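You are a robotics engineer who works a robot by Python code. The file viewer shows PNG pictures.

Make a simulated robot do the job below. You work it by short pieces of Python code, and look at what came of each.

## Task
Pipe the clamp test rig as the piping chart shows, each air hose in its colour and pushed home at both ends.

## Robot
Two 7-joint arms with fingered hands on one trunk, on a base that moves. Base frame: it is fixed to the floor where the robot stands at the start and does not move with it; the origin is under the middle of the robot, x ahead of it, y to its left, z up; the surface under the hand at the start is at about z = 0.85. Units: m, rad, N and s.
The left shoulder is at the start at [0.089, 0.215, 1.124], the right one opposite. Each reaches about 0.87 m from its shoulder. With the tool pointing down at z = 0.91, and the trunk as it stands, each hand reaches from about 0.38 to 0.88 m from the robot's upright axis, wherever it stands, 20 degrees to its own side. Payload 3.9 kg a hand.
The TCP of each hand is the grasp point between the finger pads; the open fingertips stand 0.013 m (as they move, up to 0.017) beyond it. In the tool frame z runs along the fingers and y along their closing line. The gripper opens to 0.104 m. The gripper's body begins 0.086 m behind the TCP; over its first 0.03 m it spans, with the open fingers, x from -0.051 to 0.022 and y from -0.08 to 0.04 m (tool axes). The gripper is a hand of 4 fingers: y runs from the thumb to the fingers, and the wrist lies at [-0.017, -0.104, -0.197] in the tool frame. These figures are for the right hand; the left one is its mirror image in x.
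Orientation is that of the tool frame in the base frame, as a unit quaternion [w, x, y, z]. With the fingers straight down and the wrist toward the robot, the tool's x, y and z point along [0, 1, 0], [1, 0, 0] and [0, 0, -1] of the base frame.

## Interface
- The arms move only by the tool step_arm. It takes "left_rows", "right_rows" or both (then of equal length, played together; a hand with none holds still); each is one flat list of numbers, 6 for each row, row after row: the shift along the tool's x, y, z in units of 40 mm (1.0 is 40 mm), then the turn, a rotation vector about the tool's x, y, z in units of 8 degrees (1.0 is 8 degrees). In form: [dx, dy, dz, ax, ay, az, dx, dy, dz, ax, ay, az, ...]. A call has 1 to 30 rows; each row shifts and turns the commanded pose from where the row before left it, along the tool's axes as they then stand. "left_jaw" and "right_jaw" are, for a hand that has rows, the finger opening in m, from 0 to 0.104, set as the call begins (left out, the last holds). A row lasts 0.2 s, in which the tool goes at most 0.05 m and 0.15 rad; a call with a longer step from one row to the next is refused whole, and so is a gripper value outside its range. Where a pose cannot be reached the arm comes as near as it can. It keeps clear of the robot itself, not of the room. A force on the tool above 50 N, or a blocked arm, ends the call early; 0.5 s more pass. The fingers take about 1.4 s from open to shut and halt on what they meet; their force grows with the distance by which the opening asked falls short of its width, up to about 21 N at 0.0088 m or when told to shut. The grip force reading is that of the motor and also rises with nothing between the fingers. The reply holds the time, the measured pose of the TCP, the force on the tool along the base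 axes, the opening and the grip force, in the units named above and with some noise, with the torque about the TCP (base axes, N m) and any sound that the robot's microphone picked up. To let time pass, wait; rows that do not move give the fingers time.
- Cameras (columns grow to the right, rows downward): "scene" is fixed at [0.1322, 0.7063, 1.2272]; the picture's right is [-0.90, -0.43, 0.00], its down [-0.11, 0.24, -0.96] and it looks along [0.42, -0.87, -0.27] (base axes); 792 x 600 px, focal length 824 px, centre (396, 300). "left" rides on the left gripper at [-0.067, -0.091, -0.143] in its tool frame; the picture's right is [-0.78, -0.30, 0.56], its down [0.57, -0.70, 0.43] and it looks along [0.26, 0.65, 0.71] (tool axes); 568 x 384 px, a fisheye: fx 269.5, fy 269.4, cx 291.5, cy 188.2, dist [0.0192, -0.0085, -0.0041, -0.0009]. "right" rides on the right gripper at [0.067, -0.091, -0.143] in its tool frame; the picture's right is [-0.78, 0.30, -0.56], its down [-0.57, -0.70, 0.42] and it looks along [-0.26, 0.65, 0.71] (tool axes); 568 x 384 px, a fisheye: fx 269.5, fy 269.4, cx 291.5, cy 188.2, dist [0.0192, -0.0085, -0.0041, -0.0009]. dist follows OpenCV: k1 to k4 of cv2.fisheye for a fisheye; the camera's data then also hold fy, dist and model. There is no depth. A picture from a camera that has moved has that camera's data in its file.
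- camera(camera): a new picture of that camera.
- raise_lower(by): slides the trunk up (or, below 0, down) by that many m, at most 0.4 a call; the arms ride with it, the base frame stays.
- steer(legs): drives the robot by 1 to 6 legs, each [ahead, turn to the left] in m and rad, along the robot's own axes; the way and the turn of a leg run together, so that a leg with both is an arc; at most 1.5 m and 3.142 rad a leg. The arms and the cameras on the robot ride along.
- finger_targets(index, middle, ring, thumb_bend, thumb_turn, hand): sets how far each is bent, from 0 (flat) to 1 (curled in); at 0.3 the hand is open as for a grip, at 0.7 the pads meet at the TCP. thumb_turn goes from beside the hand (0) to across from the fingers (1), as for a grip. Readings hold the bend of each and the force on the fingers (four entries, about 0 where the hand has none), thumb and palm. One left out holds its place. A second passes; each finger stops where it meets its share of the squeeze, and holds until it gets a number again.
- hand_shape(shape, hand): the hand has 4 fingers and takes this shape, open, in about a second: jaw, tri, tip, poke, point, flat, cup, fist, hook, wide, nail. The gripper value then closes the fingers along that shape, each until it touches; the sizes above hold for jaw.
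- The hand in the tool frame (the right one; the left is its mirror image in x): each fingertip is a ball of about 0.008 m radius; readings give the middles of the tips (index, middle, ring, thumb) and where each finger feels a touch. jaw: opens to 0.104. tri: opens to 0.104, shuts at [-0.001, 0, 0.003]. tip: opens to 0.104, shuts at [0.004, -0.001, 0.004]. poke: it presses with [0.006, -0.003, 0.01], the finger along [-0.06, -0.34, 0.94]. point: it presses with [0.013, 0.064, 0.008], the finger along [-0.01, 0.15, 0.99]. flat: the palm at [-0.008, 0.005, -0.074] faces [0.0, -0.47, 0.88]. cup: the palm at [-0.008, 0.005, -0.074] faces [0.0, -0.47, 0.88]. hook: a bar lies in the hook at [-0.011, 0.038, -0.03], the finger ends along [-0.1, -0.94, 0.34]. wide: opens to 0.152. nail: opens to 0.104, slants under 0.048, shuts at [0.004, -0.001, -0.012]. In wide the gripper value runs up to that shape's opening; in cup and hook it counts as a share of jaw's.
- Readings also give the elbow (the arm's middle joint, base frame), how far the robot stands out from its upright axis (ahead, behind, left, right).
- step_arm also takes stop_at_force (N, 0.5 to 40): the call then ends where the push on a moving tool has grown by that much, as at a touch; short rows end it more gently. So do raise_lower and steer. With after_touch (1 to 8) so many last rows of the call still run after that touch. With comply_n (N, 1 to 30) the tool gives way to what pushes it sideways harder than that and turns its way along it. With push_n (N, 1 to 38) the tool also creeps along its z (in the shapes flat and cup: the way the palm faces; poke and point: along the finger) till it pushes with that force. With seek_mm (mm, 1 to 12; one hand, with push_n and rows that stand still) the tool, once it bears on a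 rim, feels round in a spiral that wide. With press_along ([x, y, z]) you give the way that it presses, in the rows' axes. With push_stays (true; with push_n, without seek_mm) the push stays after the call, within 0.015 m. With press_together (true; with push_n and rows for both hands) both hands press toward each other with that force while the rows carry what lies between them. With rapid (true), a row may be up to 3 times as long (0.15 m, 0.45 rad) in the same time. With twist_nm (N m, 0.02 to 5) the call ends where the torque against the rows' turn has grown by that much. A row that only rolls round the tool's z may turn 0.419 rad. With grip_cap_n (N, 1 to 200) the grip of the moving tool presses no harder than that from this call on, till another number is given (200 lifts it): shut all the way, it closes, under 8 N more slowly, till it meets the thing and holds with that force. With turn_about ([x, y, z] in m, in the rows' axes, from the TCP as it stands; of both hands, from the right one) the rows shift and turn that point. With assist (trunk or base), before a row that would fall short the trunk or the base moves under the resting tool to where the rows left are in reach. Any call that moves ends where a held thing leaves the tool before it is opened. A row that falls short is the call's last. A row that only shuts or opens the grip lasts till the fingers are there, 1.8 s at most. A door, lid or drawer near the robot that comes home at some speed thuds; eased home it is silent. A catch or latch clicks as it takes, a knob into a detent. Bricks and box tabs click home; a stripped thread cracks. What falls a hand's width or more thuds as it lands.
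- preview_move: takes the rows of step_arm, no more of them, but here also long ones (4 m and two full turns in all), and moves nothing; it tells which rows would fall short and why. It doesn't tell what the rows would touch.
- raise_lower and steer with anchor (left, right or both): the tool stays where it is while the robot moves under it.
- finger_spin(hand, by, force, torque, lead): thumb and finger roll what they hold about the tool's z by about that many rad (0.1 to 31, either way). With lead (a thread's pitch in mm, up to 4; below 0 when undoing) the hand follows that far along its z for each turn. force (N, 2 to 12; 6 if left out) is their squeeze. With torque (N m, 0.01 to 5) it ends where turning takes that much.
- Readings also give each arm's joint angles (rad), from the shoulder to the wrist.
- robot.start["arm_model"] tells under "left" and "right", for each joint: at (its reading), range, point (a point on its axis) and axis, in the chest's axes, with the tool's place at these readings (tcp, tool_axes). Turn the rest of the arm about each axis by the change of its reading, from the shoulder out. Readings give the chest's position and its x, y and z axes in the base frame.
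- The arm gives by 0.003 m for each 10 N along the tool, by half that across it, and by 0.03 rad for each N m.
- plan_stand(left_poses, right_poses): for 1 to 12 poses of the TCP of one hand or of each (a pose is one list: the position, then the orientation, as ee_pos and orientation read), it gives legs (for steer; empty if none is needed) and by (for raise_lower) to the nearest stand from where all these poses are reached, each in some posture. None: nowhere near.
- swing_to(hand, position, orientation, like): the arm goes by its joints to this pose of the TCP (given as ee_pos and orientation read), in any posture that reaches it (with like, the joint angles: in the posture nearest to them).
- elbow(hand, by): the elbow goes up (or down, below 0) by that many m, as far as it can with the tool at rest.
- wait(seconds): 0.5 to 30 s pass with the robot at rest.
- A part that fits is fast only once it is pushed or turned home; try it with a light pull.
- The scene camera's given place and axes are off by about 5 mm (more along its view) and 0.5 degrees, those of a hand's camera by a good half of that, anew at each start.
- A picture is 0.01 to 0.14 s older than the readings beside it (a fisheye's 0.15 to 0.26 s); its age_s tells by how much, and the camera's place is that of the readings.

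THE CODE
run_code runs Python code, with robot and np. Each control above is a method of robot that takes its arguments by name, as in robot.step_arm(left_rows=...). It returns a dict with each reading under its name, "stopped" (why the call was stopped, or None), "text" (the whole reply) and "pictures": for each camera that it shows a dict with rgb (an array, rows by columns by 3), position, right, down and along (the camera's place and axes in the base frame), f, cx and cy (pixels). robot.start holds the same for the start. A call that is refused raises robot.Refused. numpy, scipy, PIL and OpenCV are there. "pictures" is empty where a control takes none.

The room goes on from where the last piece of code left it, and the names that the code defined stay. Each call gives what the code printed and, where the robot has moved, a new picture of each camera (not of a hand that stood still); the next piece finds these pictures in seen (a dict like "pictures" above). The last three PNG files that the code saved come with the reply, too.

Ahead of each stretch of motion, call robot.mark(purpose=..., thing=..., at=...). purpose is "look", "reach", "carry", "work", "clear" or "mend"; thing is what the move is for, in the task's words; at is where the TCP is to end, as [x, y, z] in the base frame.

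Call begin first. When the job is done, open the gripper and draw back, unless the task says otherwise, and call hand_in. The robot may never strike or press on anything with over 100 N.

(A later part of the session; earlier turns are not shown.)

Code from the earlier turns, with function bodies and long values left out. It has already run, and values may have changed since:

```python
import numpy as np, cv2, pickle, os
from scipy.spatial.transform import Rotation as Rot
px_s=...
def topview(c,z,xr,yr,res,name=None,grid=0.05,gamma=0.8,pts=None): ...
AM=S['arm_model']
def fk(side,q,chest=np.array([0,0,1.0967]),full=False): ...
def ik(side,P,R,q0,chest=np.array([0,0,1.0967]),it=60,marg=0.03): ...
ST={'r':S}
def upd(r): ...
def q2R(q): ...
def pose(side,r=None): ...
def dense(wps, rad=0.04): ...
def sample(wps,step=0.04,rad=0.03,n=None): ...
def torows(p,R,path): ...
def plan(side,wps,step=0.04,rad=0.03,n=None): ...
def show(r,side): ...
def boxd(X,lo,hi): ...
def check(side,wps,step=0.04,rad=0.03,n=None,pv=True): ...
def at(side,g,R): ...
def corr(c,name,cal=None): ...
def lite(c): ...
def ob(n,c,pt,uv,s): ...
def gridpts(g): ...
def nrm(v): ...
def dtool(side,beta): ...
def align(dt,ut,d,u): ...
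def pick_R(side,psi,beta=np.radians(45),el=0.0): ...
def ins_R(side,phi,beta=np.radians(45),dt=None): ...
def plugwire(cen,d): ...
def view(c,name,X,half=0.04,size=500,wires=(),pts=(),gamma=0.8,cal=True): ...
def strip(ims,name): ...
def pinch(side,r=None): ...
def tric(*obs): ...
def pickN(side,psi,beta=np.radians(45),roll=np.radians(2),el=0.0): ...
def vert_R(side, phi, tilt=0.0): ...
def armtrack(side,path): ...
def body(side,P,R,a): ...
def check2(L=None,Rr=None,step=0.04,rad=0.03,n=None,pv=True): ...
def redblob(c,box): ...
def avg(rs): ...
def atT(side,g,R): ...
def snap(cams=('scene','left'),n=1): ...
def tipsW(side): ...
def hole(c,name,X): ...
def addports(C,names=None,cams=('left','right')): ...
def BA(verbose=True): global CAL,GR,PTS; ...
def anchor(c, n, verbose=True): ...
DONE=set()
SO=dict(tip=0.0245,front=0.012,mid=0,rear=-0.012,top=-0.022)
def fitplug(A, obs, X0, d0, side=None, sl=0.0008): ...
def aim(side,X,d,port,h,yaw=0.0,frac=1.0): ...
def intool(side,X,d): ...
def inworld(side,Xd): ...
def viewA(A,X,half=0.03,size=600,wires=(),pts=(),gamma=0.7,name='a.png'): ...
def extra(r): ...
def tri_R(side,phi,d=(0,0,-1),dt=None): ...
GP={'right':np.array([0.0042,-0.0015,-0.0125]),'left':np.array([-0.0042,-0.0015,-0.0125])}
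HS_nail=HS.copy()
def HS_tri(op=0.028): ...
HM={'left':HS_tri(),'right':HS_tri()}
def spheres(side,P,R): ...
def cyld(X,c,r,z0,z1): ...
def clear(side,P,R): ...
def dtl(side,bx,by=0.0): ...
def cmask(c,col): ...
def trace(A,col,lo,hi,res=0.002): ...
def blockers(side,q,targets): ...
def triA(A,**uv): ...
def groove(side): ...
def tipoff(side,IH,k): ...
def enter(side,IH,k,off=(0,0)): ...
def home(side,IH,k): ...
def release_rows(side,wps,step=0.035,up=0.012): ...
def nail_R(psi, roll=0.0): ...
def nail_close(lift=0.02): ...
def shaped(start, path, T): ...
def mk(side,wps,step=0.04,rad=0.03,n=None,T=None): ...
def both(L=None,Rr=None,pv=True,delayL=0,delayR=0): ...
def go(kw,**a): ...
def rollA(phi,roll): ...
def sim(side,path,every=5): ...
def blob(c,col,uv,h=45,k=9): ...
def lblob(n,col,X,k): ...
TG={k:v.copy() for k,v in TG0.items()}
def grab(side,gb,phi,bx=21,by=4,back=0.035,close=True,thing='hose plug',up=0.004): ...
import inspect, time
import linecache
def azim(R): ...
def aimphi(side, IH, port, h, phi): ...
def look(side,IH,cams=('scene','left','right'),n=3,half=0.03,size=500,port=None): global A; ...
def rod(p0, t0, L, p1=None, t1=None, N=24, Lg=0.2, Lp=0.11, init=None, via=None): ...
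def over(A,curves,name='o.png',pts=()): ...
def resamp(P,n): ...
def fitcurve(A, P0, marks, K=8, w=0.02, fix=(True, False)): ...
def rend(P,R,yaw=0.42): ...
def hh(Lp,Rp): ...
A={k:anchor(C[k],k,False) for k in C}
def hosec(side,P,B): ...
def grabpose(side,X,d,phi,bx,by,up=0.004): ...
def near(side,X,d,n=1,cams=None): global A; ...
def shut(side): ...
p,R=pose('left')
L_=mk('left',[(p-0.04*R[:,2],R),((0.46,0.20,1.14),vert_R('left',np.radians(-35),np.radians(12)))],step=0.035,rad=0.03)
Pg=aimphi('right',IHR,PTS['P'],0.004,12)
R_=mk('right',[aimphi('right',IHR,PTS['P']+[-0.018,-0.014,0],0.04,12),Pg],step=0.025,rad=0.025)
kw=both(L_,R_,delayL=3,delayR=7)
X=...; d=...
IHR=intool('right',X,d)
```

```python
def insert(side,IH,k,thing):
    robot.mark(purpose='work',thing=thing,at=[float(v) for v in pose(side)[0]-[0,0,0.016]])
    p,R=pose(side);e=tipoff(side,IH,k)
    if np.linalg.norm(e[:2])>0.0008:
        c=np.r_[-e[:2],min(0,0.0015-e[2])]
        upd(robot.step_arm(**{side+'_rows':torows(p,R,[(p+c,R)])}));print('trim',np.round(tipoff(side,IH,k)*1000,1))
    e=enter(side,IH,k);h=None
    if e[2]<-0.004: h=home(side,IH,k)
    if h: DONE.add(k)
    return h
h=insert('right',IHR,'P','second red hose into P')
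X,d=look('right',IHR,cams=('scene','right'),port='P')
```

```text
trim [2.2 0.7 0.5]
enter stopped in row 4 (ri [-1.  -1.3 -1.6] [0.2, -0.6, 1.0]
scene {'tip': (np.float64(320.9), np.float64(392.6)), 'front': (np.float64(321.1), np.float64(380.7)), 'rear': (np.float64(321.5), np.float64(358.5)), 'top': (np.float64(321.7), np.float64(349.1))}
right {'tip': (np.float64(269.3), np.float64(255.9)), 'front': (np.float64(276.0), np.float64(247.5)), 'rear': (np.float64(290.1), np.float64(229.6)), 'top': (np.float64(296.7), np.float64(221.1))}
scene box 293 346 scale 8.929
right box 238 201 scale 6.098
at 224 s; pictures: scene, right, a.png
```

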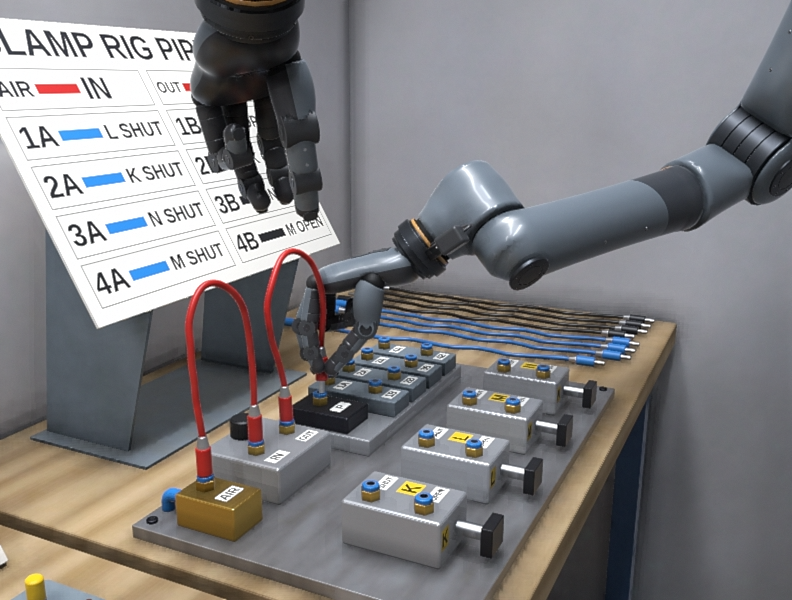

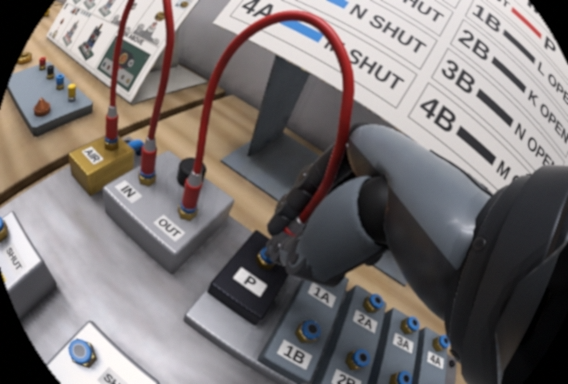

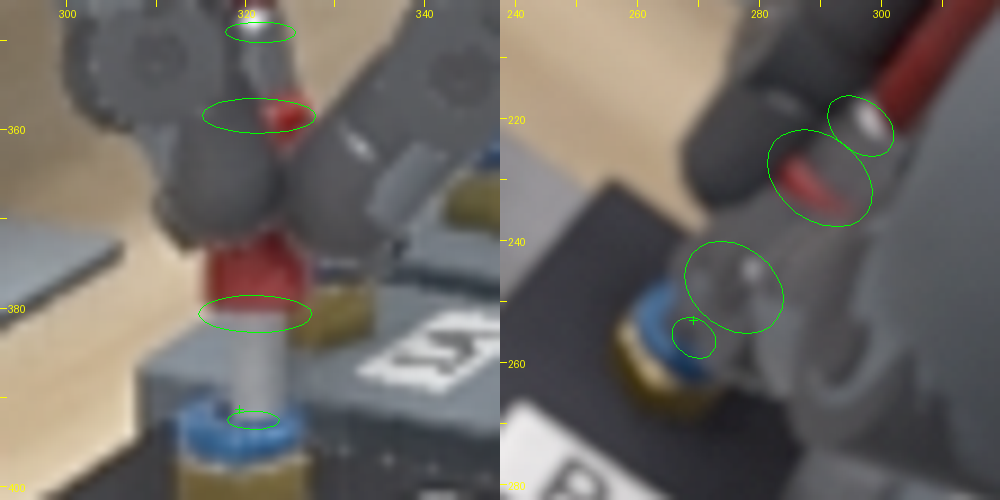

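```python
old=pose('right')[0]
rs=[robot.camera(camera='scene') for _ in range(5)]
print([k for k in rs[0]][:12]);print([np.round((np.array(q['right_ee_pos'])-old)*1000,1) for q in rs if 'right_ee_pos' in q])
print([q.get('right_force') for q in rs])
```

```text
['stopped', 'text', 'taken', 'pictures']
[]
[None, None, None, None, None]
at 224 s; pictures: none, as the robot has not moved
```

```python
def camM(c): return np.array(c['position']),np.c_[c['right'],c['down'],c['along']]
print(robot.camera(camera='right')['text'][:600]);print(list(ST['r']['pictures']))
MNT={}
for s in ('left','right'):
    if s in robot.start['pictures']:
        pc,Rc=camM(robot.start['pictures'][s]);p,R=pose(s,robot.start);MNT[s]=(R.T@(pc-p),R.T@Rc);print(s,MNT[s][0])
def campose(s,c):
    pc,Rc=camM(c);R=Rot.from_matrix(Rc@MNT[s][1].T).as_matrix();return pc-R@MNT[s][0],R
for s in MNT:
    for i in range(4):
        p,R=campose(s,robot.camera(camera=s)['pictures'][s]);print(s,np.round((p-pose(s)[0])*1000,2),np.round(Rot.from_matrix(R@pose(s)[1].T).as_rotvec()*1000,1))
```

```text
taken
[]
left [-0.0667 -0.0907 -0.1438]
right [ 0.0678 -0.0906 -0.1424]
left [-0.07 -0.51 -0.33] [-3.3  2.   0.9]
left [-0.07 -0.51 -0.33] [-3.3  2.   0.9]
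left [-0.07 -0.51 -0.33] [-3.3  2.   0.9]
left [-0.07 -0.51 -0.33] [-3.3  2.   0.9]
right [ 1.66 -2.69  0.02] [ 0.7 -4.1 -1.1]
right [ 1.66 -2.69  0.02] [ 0.7 -4.1 -1.1]
right [ 1.66 -2.69  0.02] [ 0.7 -4.1 -1.1]
right [ 1.66 -2.69  0.02] [ 0.7 -4.1 -1.1]
at 224 s; pictures: none, as the robot has not moved
```

```python
q=robot.preview_move(right_rows=[0]*6);print(list(q));print(q['text'][:900])
print(pose('right'),ST['r']['t'])
```

```text
['stopped', 'text', 'every row is in reach', 'right fingertips at the last pose, as now bent (base frame)', 'pictures']
every row is in reach
right fingertips at the last pose, as now bent (base frame): [[0.543, 0.027, 0.941], [0.551, 0.011, 0.936], [0.533, -0.028, 0.993], [0.532, 0.018, 0.938]]
(array([0.5394, 0.018 , 0.9405]), array([[-0.2543,  0.9547,  0.1544],
       [ 0.9397,  0.2061,  0.2731],
       [ 0.2289,  0.2145, -0.9495]])) 224.3
at 224 s; pictures: scene
```

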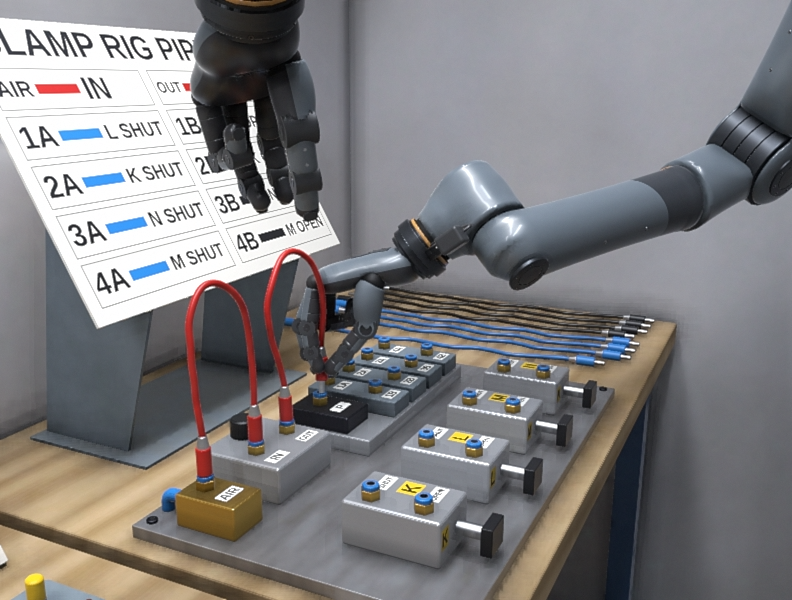

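```python
HIST={'left':[],'right':[]}
for i in range(5):
    r=upd(robot.wait(seconds=0.5))
    for s in HIST:
        c=robot.camera(camera=s)['pictures'][s];p,R=campose(s,c);p1,R1=pose(s);pc,Rc=camM(c)
        HIST[s].append((R1.T@(pc-p1),R1.T@Rc))
        print(s,p1,np.round(p,4),np.round((p-p1)*1000,2),np.round(Rot.from_matrix(R@R1.T).as_rotvec()*1000,1),r[s+'_force'])
```

```text
left [0.4586 0.202  1.1406] [0.4585 0.2014 1.1403] [-0.13 -0.59 -0.31] [-3.2  1.8  0.9] [-1.4, 0.1, -0.5]
right [0.5395 0.0181 0.9405] [0.5412 0.0154 0.9405] [ 1.65 -2.7   0.02] [ 0.6 -4.1 -1. ] [-1.1, -1.0, 1.3]
left [0.4586 0.202  1.1406] [0.4586 0.2014 1.1403] [-0.04 -0.58 -0.32] [-3.2  1.8  1.1] [0.3, 0.4, 0.1]
right [0.5395 0.0181 0.9405] [0.5412 0.0154 0.9405] [ 1.66 -2.69  0.02] [ 0.6 -4.2 -1. ] [-0.7, 0.3, 0.9]
left [0.4585 0.202  1.1406] [0.4585 0.2014 1.1402] [-0.05 -0.59 -0.42] [-3.2  1.9  1. ] [-0.1, 0.4, -0.9]
right [0.5395 0.0181 0.9405] [0.5412 0.0154 0.9405] [ 1.65 -2.68  0.02] [ 0.7 -4.1 -1. ] [-0.4, -0.6, 0.6]
left [0.4586 0.2019 1.1406] [0.4586 0.2014 1.1402] [-0.05 -0.49 -0.42] [-3.2  1.9  1. ] [0.3, 0.0, -0.4]
right [0.5395 0.0181 0.9405] [0.5412 0.0154 0.9405] [ 1.66 -2.68  0.02] [ 0.7 -4.2 -1. ] [0.1, -0.5, 0.4]
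left [0.4586 0.2019 1.1406] [0.4585 0.2014 1.1402] [-0.05 -0.49 -0.43] [-3.2  1.9  1. ] [0.3, 0.8, 0.2]
right [0.5395 0.0181 0.9405] [0.5412 0.0154 0.9405] [ 1.66 -2.68  0.02] [ 0.7 -4.2 -1. ] [-1.2, -0.8, 1.3]
at 227 s; pictures: scene
```

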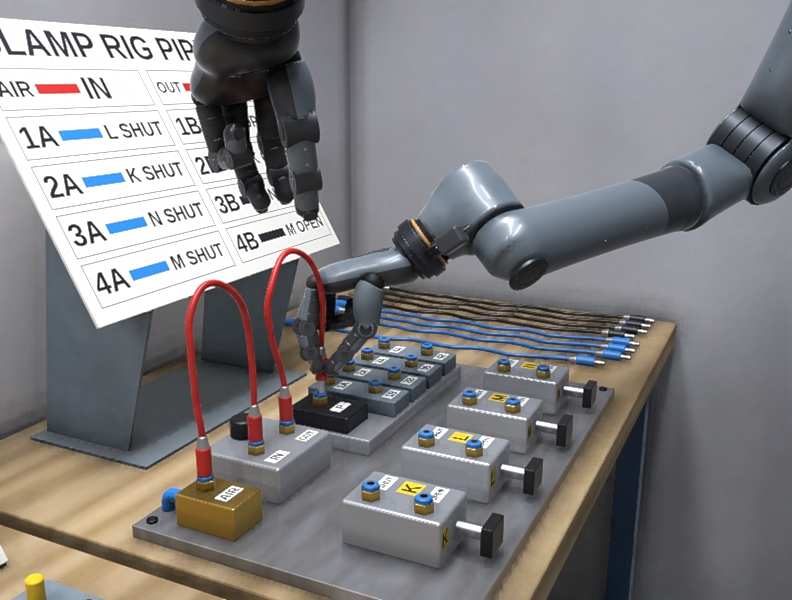

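```python
Mx=np.diag([-1.,1,1])
SAMP=[]
def addsamp(s,r,c):
    pc,Rc=camM(c);p,R=np.array(r[s+'_ee_pos']),q2R(r[s+'_orientation']);t,Q=R.T@(pc-p),R.T@Rc
    if s=='left': t,Q=Mx@t,Mx@Q@Mx
    SAMP.append((t,Q))
def remount():
    t=np.mean([a[0] for a in SAMP],0);t=np.clip(t,np.array([0.067,-0.091,-0.143])-0.0004,np.array([0.067,-0.091,-0.143])+0.0004)
    Q=Rot.from_matrix([a[1] for a in SAMP]).mean().as_matrix();MNT['right']=(t,Q);MNT['left']=(Mx@t,Mx@Q@Mx);print('mount',len(SAMP),np.round(t*1000,2),np.round(np.std([a[0] for a in SAMP],0)*1000,1))
for s in ('left','right'):
    addsamp(s,robot.start,robot.start['pictures'][s]);addsamp(s,ST['r'],robot.camera(camera=s)['pictures'][s])
remount();print(np.round(MNT['right'][1].T,3))
PC={}
def upd(r):
    ST['r']=r;PC.clear();return r
def pose(side,r=None):
    if r is not None and r is not ST['r']: return np.array(r[side+'_ee_pos'],float),q2R(r[side+'_orientation'])
    if side not in PC:
        c=robot.camera(camera=side)['pictures'][side];PC[side]=campose(side,c)
        if np.linalg.norm(PC[side][0]-ST['r'][side+'_ee_pos'])<0.006: addsamp(side,ST['r'],c)
    return PC[side][0].copy(),PC[side][1].copy()
C=snap(('scene','left','right'),4);A={k:anchor(C[k],k,True) for k in C}
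X,d=inworld('right',IHR)
viewA(A,PTS['P']+[0,0,0.02],0.03,600,(),[PTS['P']])
```

```text
mount 4 [  66.6   -90.6  -143.05] [1.  0.2 0.6]
[[-0.775  0.296 -0.558]
 [-0.573 -0.701  0.425]
 [-0.265  0.649  0.713]]
left anchor ['MS', 'MO', 'LS', 'LO', 'KO'] [ 0.1 -0.2  0.5 -0.2  1.9  0.9] res 0.2
right anchor ['A2', 'A3', 'A4', 'B1', 'B2', 'LS'] [-1.3 -0.7 -0.4 -3.   1.8  1.4] res 0.2
scene box 291 345 scale 10.714
left box 345 158 scale 17.647
right box 238 197 scale 7.317
at 227 s; pictures: a.png
```

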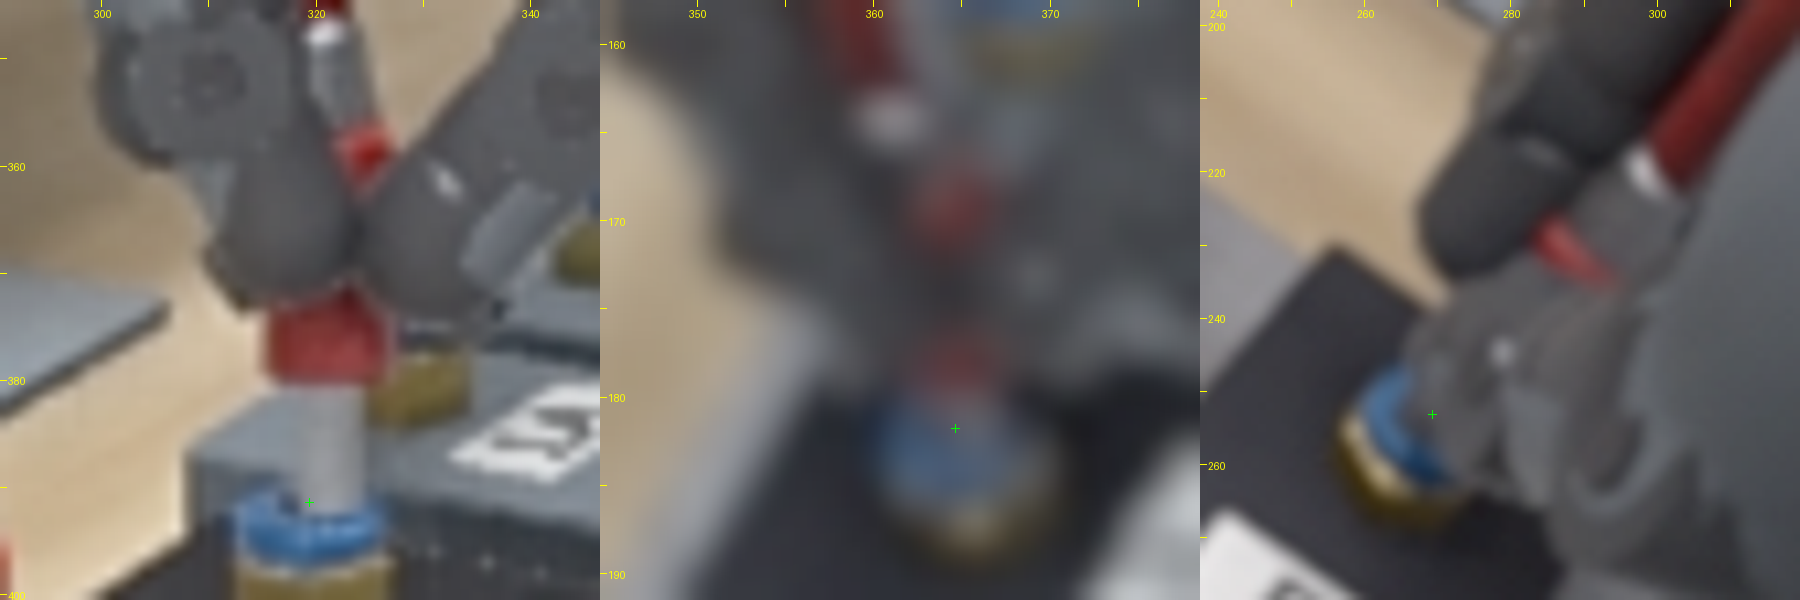

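```python
def truepose(s,c,a):
    p,R=campose(s,c);p0,R0=camM(corr(c,s));p1,R1=camM(a);Q=R1@R0.T
    return p1+Q@(p-p0),Rot.from_matrix(Q@R).as_matrix()
for s in ('left','right'):
    print(s,'anchored',np.round(truepose(s,C[s],A[s])[0],4),'cam',np.round(pose(s)[0],4),'read',ST['r'][s+'_ee_pos'])
TG['right']=groove('right')
X,d=fitplug(A,[('scene','tip',(321.5,391.6),.3),('scene','front',(321.2,379.5),.4),('scene','top',(321,347.8),.6),('left','front',(364.8,177.8),.6),('left','top',(361.0,164.2),.5),('right','rear',(290.8,230),.8),('right','top',(299.3,220.3),.7)],X,d,side='right',sl=0.0012)
print(np.round((X+d*SO['tip']-PTS['P'])*1000,1))
```

```text
left anchored [0.4591 0.2015 1.1408] cam [0.4586 0.2017 1.1409] read [0.4586, 0.2019, 1.1406]
right anchored [0.5404 0.0186 0.9403] cam [0.5407 0.0167 0.94  ] read [0.5395, 0.0181, 0.9405]
res [-0.1  0.5  0.7  0.5  0.7  0.1 -0.2 -1.2  0.6 -0.5  1.2 -1.3 -0.7 -0.  -1.2 -1.6 -0.1 -0.1 -0. ]
in tool: centre [-0.7  2.   5.7] dir [-0.172 -0.218  0.961]
centre [0.5437 0.018  0.9348] dir [-0.014  0.057 -0.998] tip [0.5434 0.0194 0.9098]
[-1.7 -1.3 -0.6]
at 227 s; pictures: none, as the robot has not moved
```

```python
def nports(c,s): return sum(1 for k in px_s if np.linalg.norm(PTS[k]-c['position'])<0.42 and k not in DONE and hole(c,s,PTS[k]) is not None)
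def pose(side,r=None):
    if r is not None and r is not ST['r']: return np.array(r[side+'_ee_pos'],float),q2R(r[side+'_orientation'])
    if side not in PC:
        c=robot.camera(camera=side)['pictures'][side];p1,R1=np.array(ST['r'][side+'_ee_pos'],float),q2R(ST['r'][side+'_orientation'])
        p,R=campose(side,c);p=(p+p1)/2;R=Rot.from_matrix([R,R1]).mean().as_matrix()
        if p[2]<1.02 and nports(c,side)>=3:
            pa,Ra=truepose(side,c,anchor(c,side,False))
            if np.linalg.norm(pa-p)<0.004: p=pa;R=Rot.from_matrix([Ra,Ra,R1]).mean().as_matrix()
        PC[side]=(p,R)
    return PC[side][0].copy(),PC[side][1].copy()
PC.clear();IHR=intool('right',X,d);print(pose('right')[0],IHR)
def slidein(side,IH,k,off=None):
    p,R=pose(side);e=tipoff(side,IH,k);c=np.r_[-(e[:2] if off is None else np.array(off)),0]
    path=[(p+[0,0,0.001]+c*0.6,R),(p+[0,0,0.001]+c,R),(p+c-[0,0,0.002],R),(p+c-[0,0,0.005],R),(p+c-[0,0,0.007],R)]
    r=upd(robot.step_arm(**{side+'_rows':torows(p,R,path)},stop_at_force=5))
    e=tipoff(side,IH,k);print('slide',r['stopped'],np.round(e*1000,1),r[side+'_force']);h=None
    if e[2]<-0.004: h=home(side,IH,k)
    if h: DONE.add(k)
    return h
h=slidein('right',IHR,'P')
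X,d=look('right',IHR,cams=('scene','right'),port='P')
```

```text
[0.5404 0.0187 0.9403] (array([-0.0027,  0.0018,  0.0056]), array([-0.1719, -0.218 ,  0.9607]))
slide stopped in row 5 (right hand): the force on the tool changed by as much as was asked; the commanded pose now lies on the row's line, as far along as the tool got [-0.6  0.8 -0.1] [-0.2, -0.9, 0.3]
scene {'tip': (np.float64(319.4), np.float64(391.9)), 'front': (np.float64(319.4), np.float64(379.8)), 'rear': (np.float64(319.3), np.float64(357.3)), 'top': (np.float64(319.3), np.float64(347.9))}
right {'tip': (np.float64(269.4), np.float64(255.9)), 'front': (np.float64(276.6), np.float64(247.3)), 'rear': (np.float64(291.7), np.float64(229.0)), 'top': (np.float64(298.8), np.float64(220.4))}
scene box 291 345 scale 8.929
right box 239 201 scale 6.098
at 228 s; pictures: scene, a.png
```

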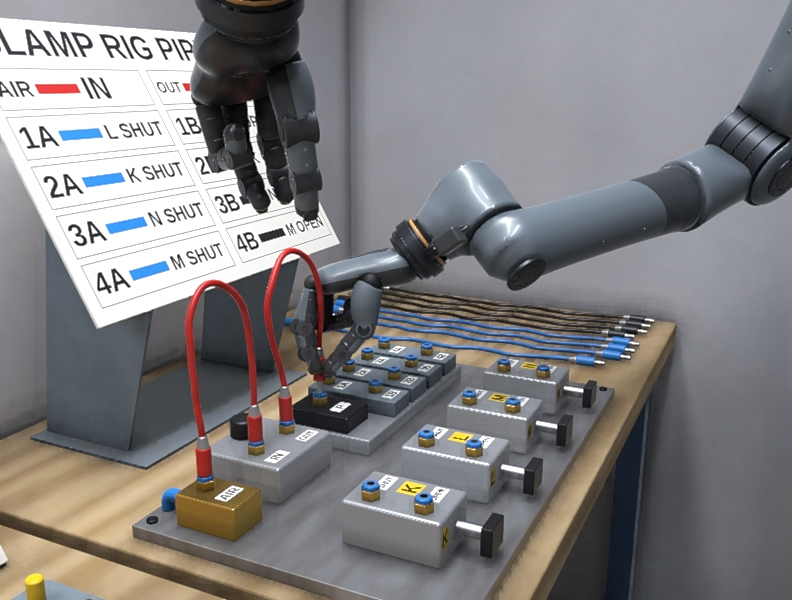

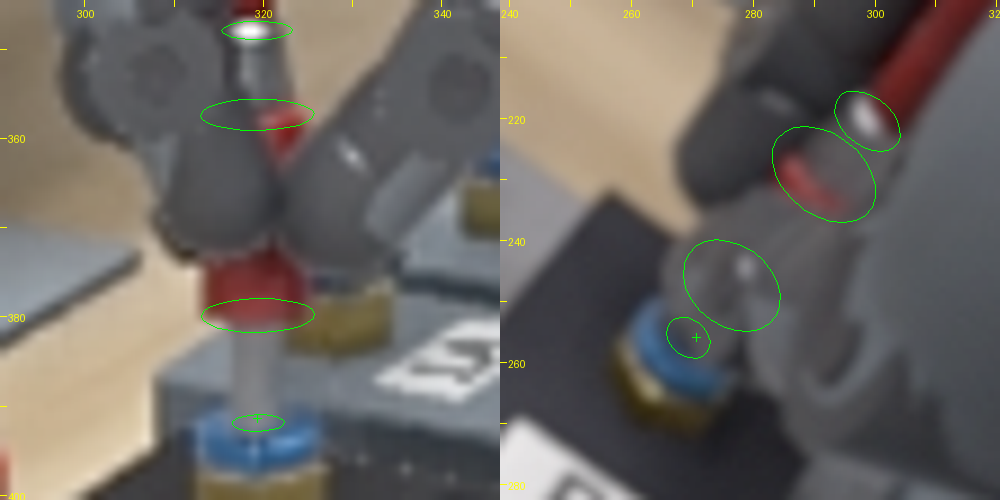

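```python
h=slidein('right',IHR,'P',off=(-0.0011,0.0017))
X,d=look('right',IHR,cams=('scene','right'),port='P')
```

```text
slide stopped in row 5 (right hand): the force on the tool changed by as much as was asked; the commanded pose now lies on the row's line, as far along as the tool got [ 0.8 -2.1 -3.8] [0.5, -2.2, 0.4]
scene {'tip': (np.float64(319.8), np.float64(394.0)), 'front': (np.float64(319.8), np.float64(382.0)), 'rear': (np.float64(319.7), np.float64(359.7)), 'top': (np.float64(319.7), np.float64(350.3))}
right {'tip': (np.float64(269.5), np.float64(255.8)), 'front': (np.float64(276.6), np.float64(247.2)), 'rear': (np.float64(291.7), np.float64(229.0)), 'top': (np.float64(298.8), np.float64(220.3))}
scene box 291 347 scale 8.929
right box 239 201 scale 6.098
at 230 s; pictures: scene, right, a.png
```

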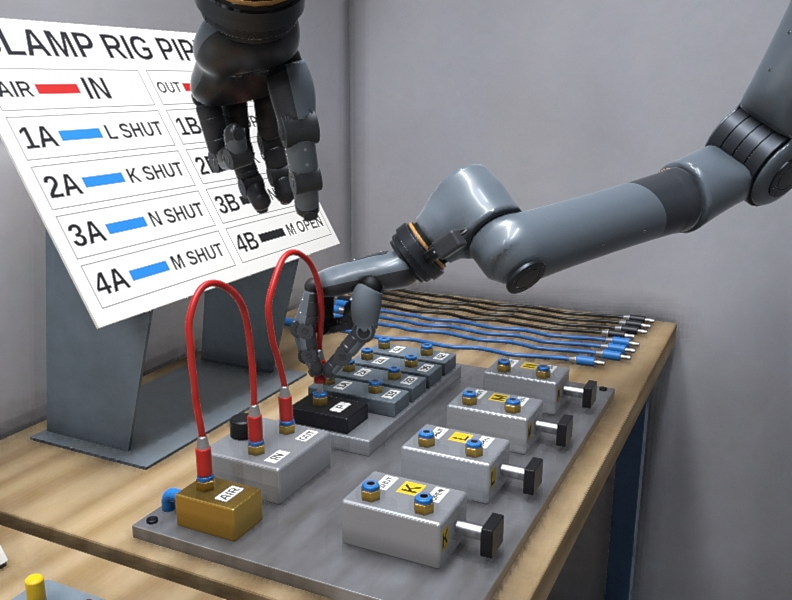

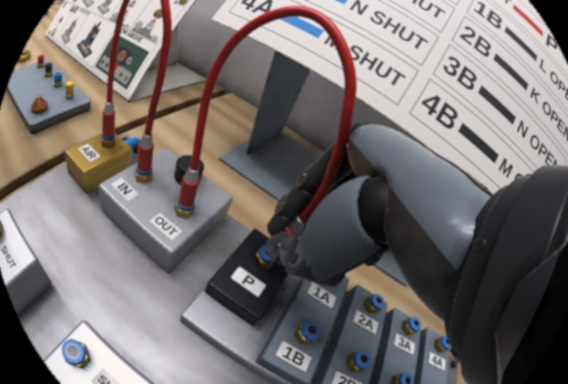

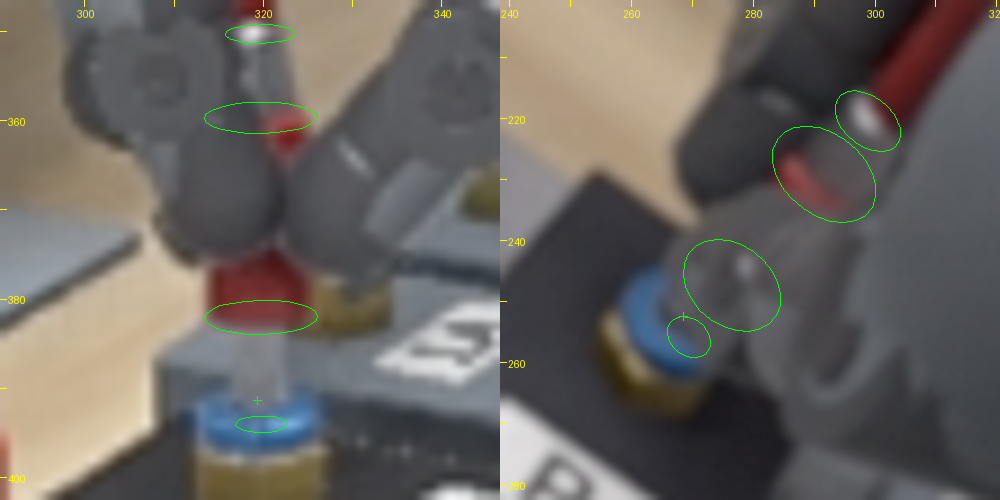

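```python
h=home('right',IHR,'P')
if h: DONE.add('P')
X,d=look('right',IHR,cams=('scene',),port='P')
```

```text
push None [ 1.2 -1.2 -8.5] [-2.1, -4.8, 20.2] [14.7, 23.6, 0.1, 0.1, 23.2, 0.1] None
push None [ 0.9 -0.7 -8.4] [-2.2, -6.1, 26.6] [14.9, 24.3, 0.1, 0.0, 25.8, 0.0] None
push None [  0.8  -0.3 -10.3] [-3.1, -5.4, 27.7] [15.7, 24.8, 0.0, 0.0, 26.7, 0.0] None
scene {'tip': (np.float64(319.1), np.float64(400.4)), 'front': (np.float64(319.3), np.float64(388.4)), 'rear': (np.float64(319.8), np.float64(366.1)), 'top': (np.float64(319.9), np.float64(356.8))}
scene box 291 353 scale 8.929
at 233 s; pictures: scene, right, left, a.png
```

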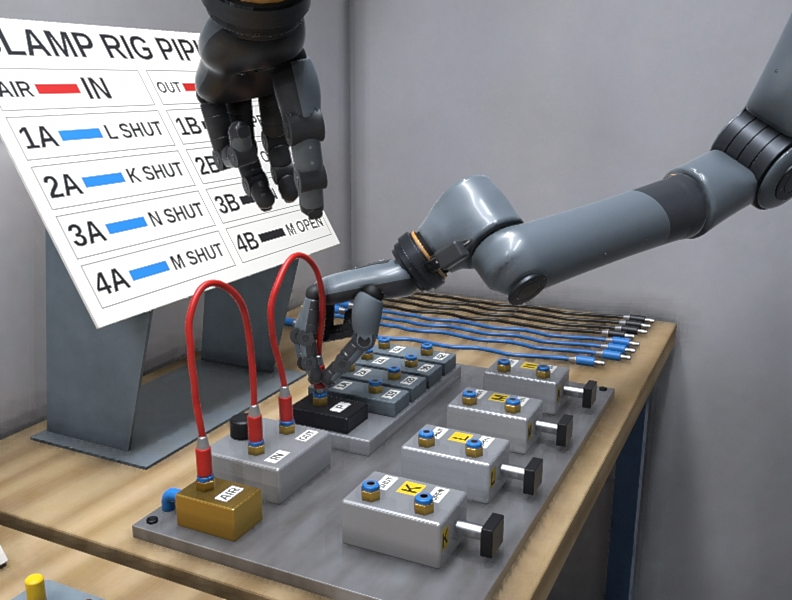

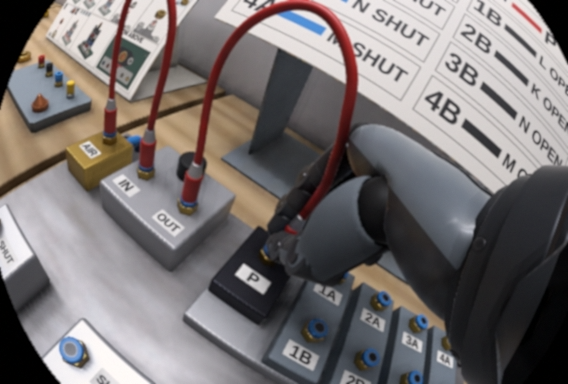

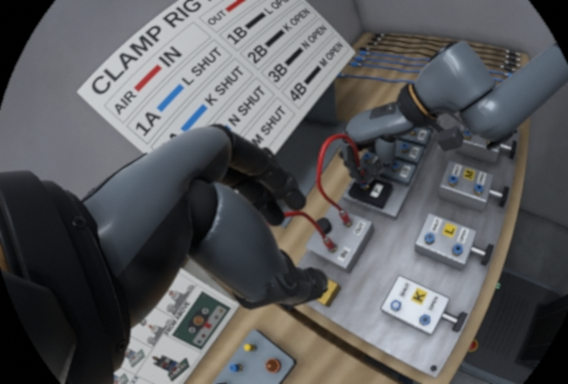

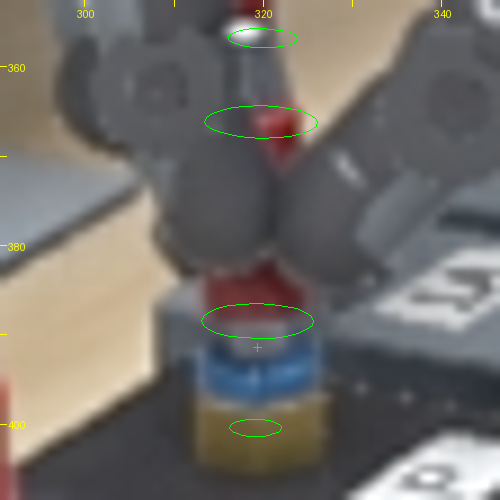

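```python
p,R=pose('right');c=PTS['P']-[0,0,0.004]
path=[]
for f in (0.33,0.66,1.0):
    Q=Rot.from_rotvec([-0.075*f,0,0]).as_matrix();path.append((c+Q@(p-c)+np.array([-0.0005,-0.0012,-0.001])*f,Q@R))
r=upd(robot.step_arm(right_rows=torows(p,R,path),stop_at_force=9))
print(r['stopped'],r['right_force'],r['right_wrist_torque'],r['right_finger forces'],r.get('heard'),np.round(tipoff('right',IHR,'P')*1000,1))
X,d=look('right',IHR,cams=('scene',),port='P')
```

```text
None [-2.4, -3.1, 18.2] [-0.07, -0.1, -0.02] [14.6, 22.4, 0.0, 0.1, 22.7, 0.1] snap [ -0.   -0.9 -15.8]
scene {'tip': (np.float64(320.2), np.float64(405.3)), 'front': (np.float64(319.9), np.float64(393.6)), 'rear': (np.float64(319.4), np.float64(371.9)), 'top': (np.float64(319.2), np.float64(362.7))}
scene box 291 359 scale 8.929
at 234 s; pictures: scene, right, a.png
```

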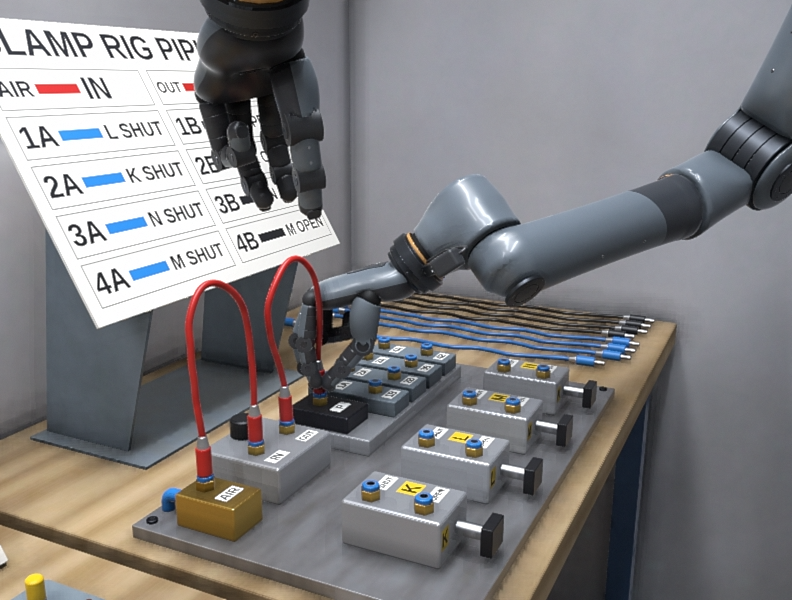

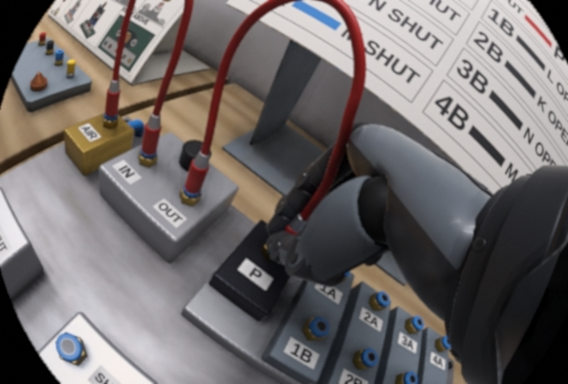

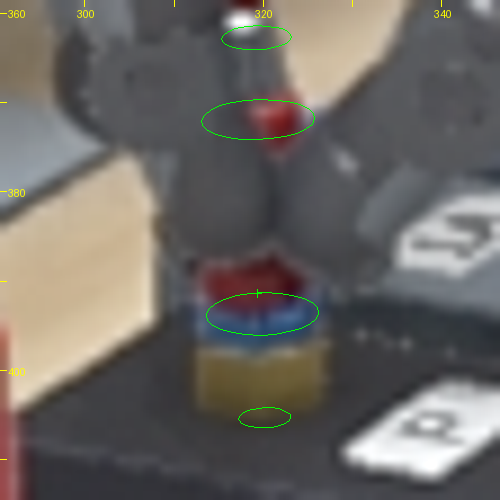

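```python
DONE.add('P')
print(intool('right',PTS['P']+[0,0,0.012],np.array([0,0,-1.])))
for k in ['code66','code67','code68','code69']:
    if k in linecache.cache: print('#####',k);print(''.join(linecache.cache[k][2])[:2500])
print(HS_nail);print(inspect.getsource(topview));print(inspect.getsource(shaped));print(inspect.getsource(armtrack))
```

```text
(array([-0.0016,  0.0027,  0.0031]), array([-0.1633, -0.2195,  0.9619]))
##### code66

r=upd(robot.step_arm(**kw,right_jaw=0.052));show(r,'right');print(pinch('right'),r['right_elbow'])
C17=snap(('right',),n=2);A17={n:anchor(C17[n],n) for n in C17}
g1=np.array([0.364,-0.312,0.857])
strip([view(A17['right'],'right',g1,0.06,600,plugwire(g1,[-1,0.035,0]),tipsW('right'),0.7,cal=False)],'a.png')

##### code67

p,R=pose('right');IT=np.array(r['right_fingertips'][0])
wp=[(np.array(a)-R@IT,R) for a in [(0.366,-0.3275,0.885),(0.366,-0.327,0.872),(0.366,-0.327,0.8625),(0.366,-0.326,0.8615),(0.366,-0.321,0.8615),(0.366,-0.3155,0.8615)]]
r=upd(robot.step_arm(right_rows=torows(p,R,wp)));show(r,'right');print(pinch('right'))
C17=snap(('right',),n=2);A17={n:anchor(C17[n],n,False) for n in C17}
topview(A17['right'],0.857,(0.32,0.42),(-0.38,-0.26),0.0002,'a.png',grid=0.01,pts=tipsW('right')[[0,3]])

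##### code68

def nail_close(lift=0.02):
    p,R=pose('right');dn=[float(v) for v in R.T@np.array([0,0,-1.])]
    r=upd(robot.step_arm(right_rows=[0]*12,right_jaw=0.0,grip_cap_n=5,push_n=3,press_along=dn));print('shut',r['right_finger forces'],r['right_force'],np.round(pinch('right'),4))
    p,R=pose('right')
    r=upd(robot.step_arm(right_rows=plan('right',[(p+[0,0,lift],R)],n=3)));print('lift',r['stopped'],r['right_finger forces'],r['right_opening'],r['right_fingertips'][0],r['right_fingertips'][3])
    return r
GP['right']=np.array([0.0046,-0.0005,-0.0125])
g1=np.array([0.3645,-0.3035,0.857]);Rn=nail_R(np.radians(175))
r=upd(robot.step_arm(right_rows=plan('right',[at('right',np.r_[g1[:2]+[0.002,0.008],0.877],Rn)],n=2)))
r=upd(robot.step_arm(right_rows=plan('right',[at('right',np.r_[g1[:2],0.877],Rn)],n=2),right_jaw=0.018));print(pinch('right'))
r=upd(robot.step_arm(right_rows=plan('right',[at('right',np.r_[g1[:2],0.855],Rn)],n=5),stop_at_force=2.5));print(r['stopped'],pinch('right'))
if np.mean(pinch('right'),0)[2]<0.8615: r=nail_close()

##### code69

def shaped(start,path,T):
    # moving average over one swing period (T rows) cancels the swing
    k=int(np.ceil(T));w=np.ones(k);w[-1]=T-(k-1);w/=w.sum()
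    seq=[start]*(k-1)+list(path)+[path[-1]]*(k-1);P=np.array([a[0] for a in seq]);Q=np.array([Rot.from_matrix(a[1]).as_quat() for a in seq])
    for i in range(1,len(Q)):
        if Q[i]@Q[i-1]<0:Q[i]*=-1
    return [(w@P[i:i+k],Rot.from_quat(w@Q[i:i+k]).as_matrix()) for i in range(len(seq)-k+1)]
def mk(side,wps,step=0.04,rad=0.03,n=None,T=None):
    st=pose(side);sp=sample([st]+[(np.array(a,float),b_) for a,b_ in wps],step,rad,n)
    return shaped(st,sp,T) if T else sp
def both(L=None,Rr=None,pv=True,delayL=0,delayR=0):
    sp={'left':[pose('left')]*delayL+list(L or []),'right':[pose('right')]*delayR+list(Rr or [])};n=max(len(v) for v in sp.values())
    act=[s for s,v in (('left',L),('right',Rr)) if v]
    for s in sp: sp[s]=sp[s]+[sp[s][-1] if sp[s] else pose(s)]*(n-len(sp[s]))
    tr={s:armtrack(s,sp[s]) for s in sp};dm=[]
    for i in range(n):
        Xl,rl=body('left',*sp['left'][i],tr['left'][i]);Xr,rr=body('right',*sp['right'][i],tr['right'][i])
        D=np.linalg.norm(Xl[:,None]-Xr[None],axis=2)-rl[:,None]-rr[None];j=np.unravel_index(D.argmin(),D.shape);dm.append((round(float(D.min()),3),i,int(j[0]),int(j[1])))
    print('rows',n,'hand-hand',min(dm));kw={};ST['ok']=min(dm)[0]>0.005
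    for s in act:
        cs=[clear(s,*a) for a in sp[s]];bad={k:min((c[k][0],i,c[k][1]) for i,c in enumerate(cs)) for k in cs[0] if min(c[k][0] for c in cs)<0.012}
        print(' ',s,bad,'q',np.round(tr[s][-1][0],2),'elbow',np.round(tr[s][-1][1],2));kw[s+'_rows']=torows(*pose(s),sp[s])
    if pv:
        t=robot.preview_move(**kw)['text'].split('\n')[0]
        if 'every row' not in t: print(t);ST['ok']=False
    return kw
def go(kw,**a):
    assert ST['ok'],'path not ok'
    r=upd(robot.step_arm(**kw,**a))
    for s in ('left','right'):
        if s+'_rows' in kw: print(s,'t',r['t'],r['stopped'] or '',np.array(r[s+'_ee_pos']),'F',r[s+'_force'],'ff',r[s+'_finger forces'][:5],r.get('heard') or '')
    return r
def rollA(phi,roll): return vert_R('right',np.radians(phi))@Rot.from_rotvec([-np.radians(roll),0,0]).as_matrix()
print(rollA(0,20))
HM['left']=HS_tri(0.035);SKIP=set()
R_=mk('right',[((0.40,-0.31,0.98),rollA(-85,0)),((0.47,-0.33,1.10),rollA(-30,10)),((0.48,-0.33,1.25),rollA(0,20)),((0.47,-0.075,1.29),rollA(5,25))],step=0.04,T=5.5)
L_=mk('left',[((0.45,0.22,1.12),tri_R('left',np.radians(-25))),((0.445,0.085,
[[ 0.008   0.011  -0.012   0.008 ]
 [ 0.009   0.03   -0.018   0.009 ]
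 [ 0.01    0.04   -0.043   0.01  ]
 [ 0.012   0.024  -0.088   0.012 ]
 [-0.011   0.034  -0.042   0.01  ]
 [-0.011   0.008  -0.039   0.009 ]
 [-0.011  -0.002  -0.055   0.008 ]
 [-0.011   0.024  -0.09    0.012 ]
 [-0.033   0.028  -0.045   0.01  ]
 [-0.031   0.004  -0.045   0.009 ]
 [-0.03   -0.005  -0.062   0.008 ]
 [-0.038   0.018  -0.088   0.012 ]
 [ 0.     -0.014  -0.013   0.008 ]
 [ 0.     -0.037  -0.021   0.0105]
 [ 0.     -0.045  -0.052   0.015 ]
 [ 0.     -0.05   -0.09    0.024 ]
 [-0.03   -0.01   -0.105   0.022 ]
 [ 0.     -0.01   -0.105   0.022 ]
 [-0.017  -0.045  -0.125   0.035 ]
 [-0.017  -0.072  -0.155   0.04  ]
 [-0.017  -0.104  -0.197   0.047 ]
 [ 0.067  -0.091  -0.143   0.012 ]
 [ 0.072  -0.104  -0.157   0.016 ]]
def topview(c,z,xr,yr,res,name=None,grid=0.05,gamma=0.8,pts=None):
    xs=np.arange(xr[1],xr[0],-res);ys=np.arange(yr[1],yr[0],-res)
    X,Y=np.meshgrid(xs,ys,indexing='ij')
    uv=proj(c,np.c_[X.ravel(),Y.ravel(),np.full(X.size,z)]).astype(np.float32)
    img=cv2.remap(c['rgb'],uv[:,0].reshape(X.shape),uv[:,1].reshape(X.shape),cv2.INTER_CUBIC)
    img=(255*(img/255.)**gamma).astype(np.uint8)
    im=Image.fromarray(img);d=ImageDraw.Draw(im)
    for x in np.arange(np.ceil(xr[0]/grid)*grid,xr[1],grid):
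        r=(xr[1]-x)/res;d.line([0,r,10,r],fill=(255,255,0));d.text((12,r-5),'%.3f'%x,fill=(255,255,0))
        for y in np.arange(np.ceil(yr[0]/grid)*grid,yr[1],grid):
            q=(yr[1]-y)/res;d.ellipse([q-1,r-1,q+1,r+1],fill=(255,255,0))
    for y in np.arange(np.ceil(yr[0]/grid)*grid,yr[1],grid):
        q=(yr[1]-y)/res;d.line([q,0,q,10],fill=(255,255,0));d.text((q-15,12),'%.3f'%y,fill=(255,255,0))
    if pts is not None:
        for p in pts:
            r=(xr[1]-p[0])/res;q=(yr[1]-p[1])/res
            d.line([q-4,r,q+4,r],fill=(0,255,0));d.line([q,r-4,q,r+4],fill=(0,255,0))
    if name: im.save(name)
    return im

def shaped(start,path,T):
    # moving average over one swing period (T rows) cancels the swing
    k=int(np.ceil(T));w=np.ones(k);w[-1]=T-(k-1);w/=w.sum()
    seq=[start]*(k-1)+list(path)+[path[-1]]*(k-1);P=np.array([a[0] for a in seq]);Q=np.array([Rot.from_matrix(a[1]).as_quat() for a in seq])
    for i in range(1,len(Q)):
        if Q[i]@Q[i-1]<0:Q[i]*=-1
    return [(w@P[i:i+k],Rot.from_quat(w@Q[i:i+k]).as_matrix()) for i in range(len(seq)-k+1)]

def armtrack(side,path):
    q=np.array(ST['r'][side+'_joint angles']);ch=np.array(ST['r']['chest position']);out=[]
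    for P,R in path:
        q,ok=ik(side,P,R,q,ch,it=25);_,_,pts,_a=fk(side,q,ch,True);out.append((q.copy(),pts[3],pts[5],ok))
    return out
at 234 s; pictures: none, as the robot has not moved
```

```python
print(AM['right']['range']);ch=np.array(ST['r']['chest position']);print(ch)
q0=np.array([0.599,0.791,-0.461,2.384,0.749,-1.395,0.571]);print(fk('right',q0,ch,True)[2][[0,1,3,5]])
def exitdir(R,yaw=0.4): return R@np.array([np.cos(yaw),-np.sin(yaw),0])
def hang(P,R,L=0.42,Lg=0.13,Lp=0.11):
    X=P+R@GP['right'];e=exitdir(R);s=np.linspace(0,1,25)[:,None]
    init=X+e*0.026+e*0.06*(1-np.exp(-s*6))+np.array([0,0,-1.])*L*s**1.2
    c=rod(X+e*0.026,e,L,Lg=Lg,Lp=Lp,init=init);d=nrm(c[-1]-c[-2]);return c[-1]+d*0.022,d,c
P0=(np.array([0.5191,-0.06,1.2903]),rollA(35,15))
for Lg,Lp in ((0.13,0.11),(0.1,0.06),(0.09,0.05),(0.12,0.05),(0.08,0.08),(0.12,0.04)): 
    g,d,_=hang(*P0,0.277,Lg,Lp);print(Lg,Lp,np.round(g,3),np.round(d,2))
print('seen',[0.4479,0.0093,1.0046])
```

```text
[[-1.15192, 2.96706], [-0.40143, 2.56563], [-2.56563, 2.56563], [0.03491, 2.51327], [-2.86234, 2.86234], [-2.00713, 2.00713], [-3.00197, 3.00197]]
[-0.0039 -0.0001  1.4016]
[[ 0.0659 -0.1535  1.4017]
 [ 0.0775 -0.2219  1.4052]
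 [ 0.2469 -0.4004  1.2503]
 [ 0.3997 -0.159   1.4545]]
0.13 0.11 [0.399 0.015 1.041] [-0.11  0.07 -0.99]
0.1 0.06 [ 0.441 -0.011  1.023] [-0.01  0.01 -1.  ]
0.09 0.05 [ 0.449 -0.017  1.019] [-0.  0. -1.]
0.12 0.05 [ 0.443 -0.013  1.022] [-0.01  0.   -1.  ]
0.08 0.08 [ 0.444 -0.014  1.021] [-0.01  0.01 -1.  ]
0.12 0.04 [ 0.451 -0.018  1.019] [-0.  0. -1.]
seen [0.4479, 0.0093, 1.0046]
at 234 s; pictures: none, as the robot has not moved
```

```python
rg=np.array(AM['right']['range'])
def hipose(G,phi,roll,drop=0.44):
    R=rollA(phi,roll);e=exitdir(R,0.3);eh=nrm(e*[1,1,0])
    pin=np.array(G)-eh*(0.094+0.03*e[2])+[0,0,drop-0.12*(e[2]+0.08)]
    return at('right',pin,R)
def marg(side,P,q0):
    q,ok=ik(side,P[0],P[1],q0,ch,it=80);rg=np.array(AM[side]['range']);m=np.minimum(q-rg[:,0],rg[:,1]-q);return (m.min() if ok else -1),q
for G in [(0.44,0.03,0.985),(0.47,0.02,0.985),(0.42,0.14,0.985),(0.46,-0.2,0.985),(0.49,-0.2,0.985)]:
    o=[]
    for phi in (-15,0,15,30,45,60):
        for roll in (15,30,45,60):
            P=hipose(G,phi,roll);m,q=marg('right',P,q0);o.append((round(m,2),phi,roll,np.round(P[0],2).tolist(),np.round(q,1).tolist()))
    o.sort(reverse=True);print(G);[print('  ',a) for a in o[:4]]
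```

```text
(0.44, 0.03, 0.985)
   (np.float64(0.48), 60, 15, [0.54, 0.01, 1.41], [1.0, 0.7, -0.4, 2.0, 1.3, -1.4, 0.2])
   (np.float64(0.35), 60, 30, [0.53, 0.01, 1.42], [0.9, 0.7, -0.3, 2.2, 1.2, -1.2, 0.2])
   (np.float64(0.34), 45, 15, [0.53, -0.01, 1.41], [1.0, 0.7, -0.4, 2.2, 1.1, -1.5, 0.5])
   (np.float64(0.25), 60, 45, [0.53, 0.01, 1.43], [0.7, 0.7, -0.3, 2.3, 1.1, -0.9, 0.1])
(0.47, 0.02, 0.985)
   (np.float64(0.58), 60, 15, [0.57, -0.0, 1.41], [1.1, 0.7, -0.4, 1.9, 1.3, -1.4, 0.1])
   (np.float64(0.45), 60, 30, [0.56, 0.0, 1.42], [0.9, 0.7, -0.3, 2.1, 1.3, -1.2, 0.1])
   (np.float64(0.43), 45, 15, [0.56, -0.02, 1.41], [1.0, 0.7, -0.4, 2.1, 1.1, -1.5, 0.4])
   (np.float64(0.36), 60, 45, [0.56, -0.0, 1.43], [0.7, 0.7, -0.3, 2.2, 1.2, -0.9, 0.1])
(0.42, 0.14, 0.985)
   (np.float64(0.56), 60, 15, [0.52, 0.12, 1.41], [1.2, 0.5, -0.6, 2.0, 1.1, -1.4, 0.4])
   (np.float64(0.43), 45, 15, [0.51, 0.1, 1.41], [1.2, 0.5, -0.6, 2.1, 0.9, -1.5, 0.7])
   (np.float64(0.41), 60, 30, [0.51, 0.12, 1.42], [1.0, 0.5, -0.6, 2.1, 0.9, -1.2, 0.4])
   (np.float64(0.31), 60, 45, [0.51, 0.12, 1.43], [0.8, 0.5, -0.5, 2.2, 0.7, -0.9, 0.4])
(0.46, -0.2, 0.985)
   (np.float64(0.56), 60, 30, [0.55, -0.22, 1.42], [0.6, 1.0, 0.2, 2.0, 1.8, -1.4, -0.3])
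   (np.float64(0.51), 60, 45, [0.55, -0.22, 1.43], [0.4, 0.9, 0.3, 2.0, 1.9, -1.2, -0.4])
   (np.float64(0.49), 60, 60, [0.55, -0.22, 1.44], [0.3, 0.8, 0.4, 2.0, 2.0, -1.0, -0.6])
   (np.float64(0.48), 45, 15, [0.55, -0.24, 1.41], [0.6, 1.0, 0.1, 2.0, 1.5, -1.5, -0.0])
(0.49, -0.2, 0.985)
   (np.float64(0.65), 60, 30, [0.58, -0.22, 1.42], [0.7, 1.0, 0.1, 1.8, 1.7, -1.4, -0.4])
   (np.float64(0.62), 60, 45, [0.58, -0.22, 1.43], [0.5, 0.9, 0.2, 1.9, 1.9, -1.2, -0.5])
   (np.float64(0.6), 60, 60, [0.58, -0.22, 1.44], [0.4, 0.8, 0.3, 1.9, 2.0, -1.0, -0.6])
   (np.float64(0.52), 45, 15, [0.58, -0.24, 1.41], [0.7, 1.0, 0.0, 1.9, 1.5, -1.5, -0.0])
at 234 s; pictures: none, as the robot has not moved
```

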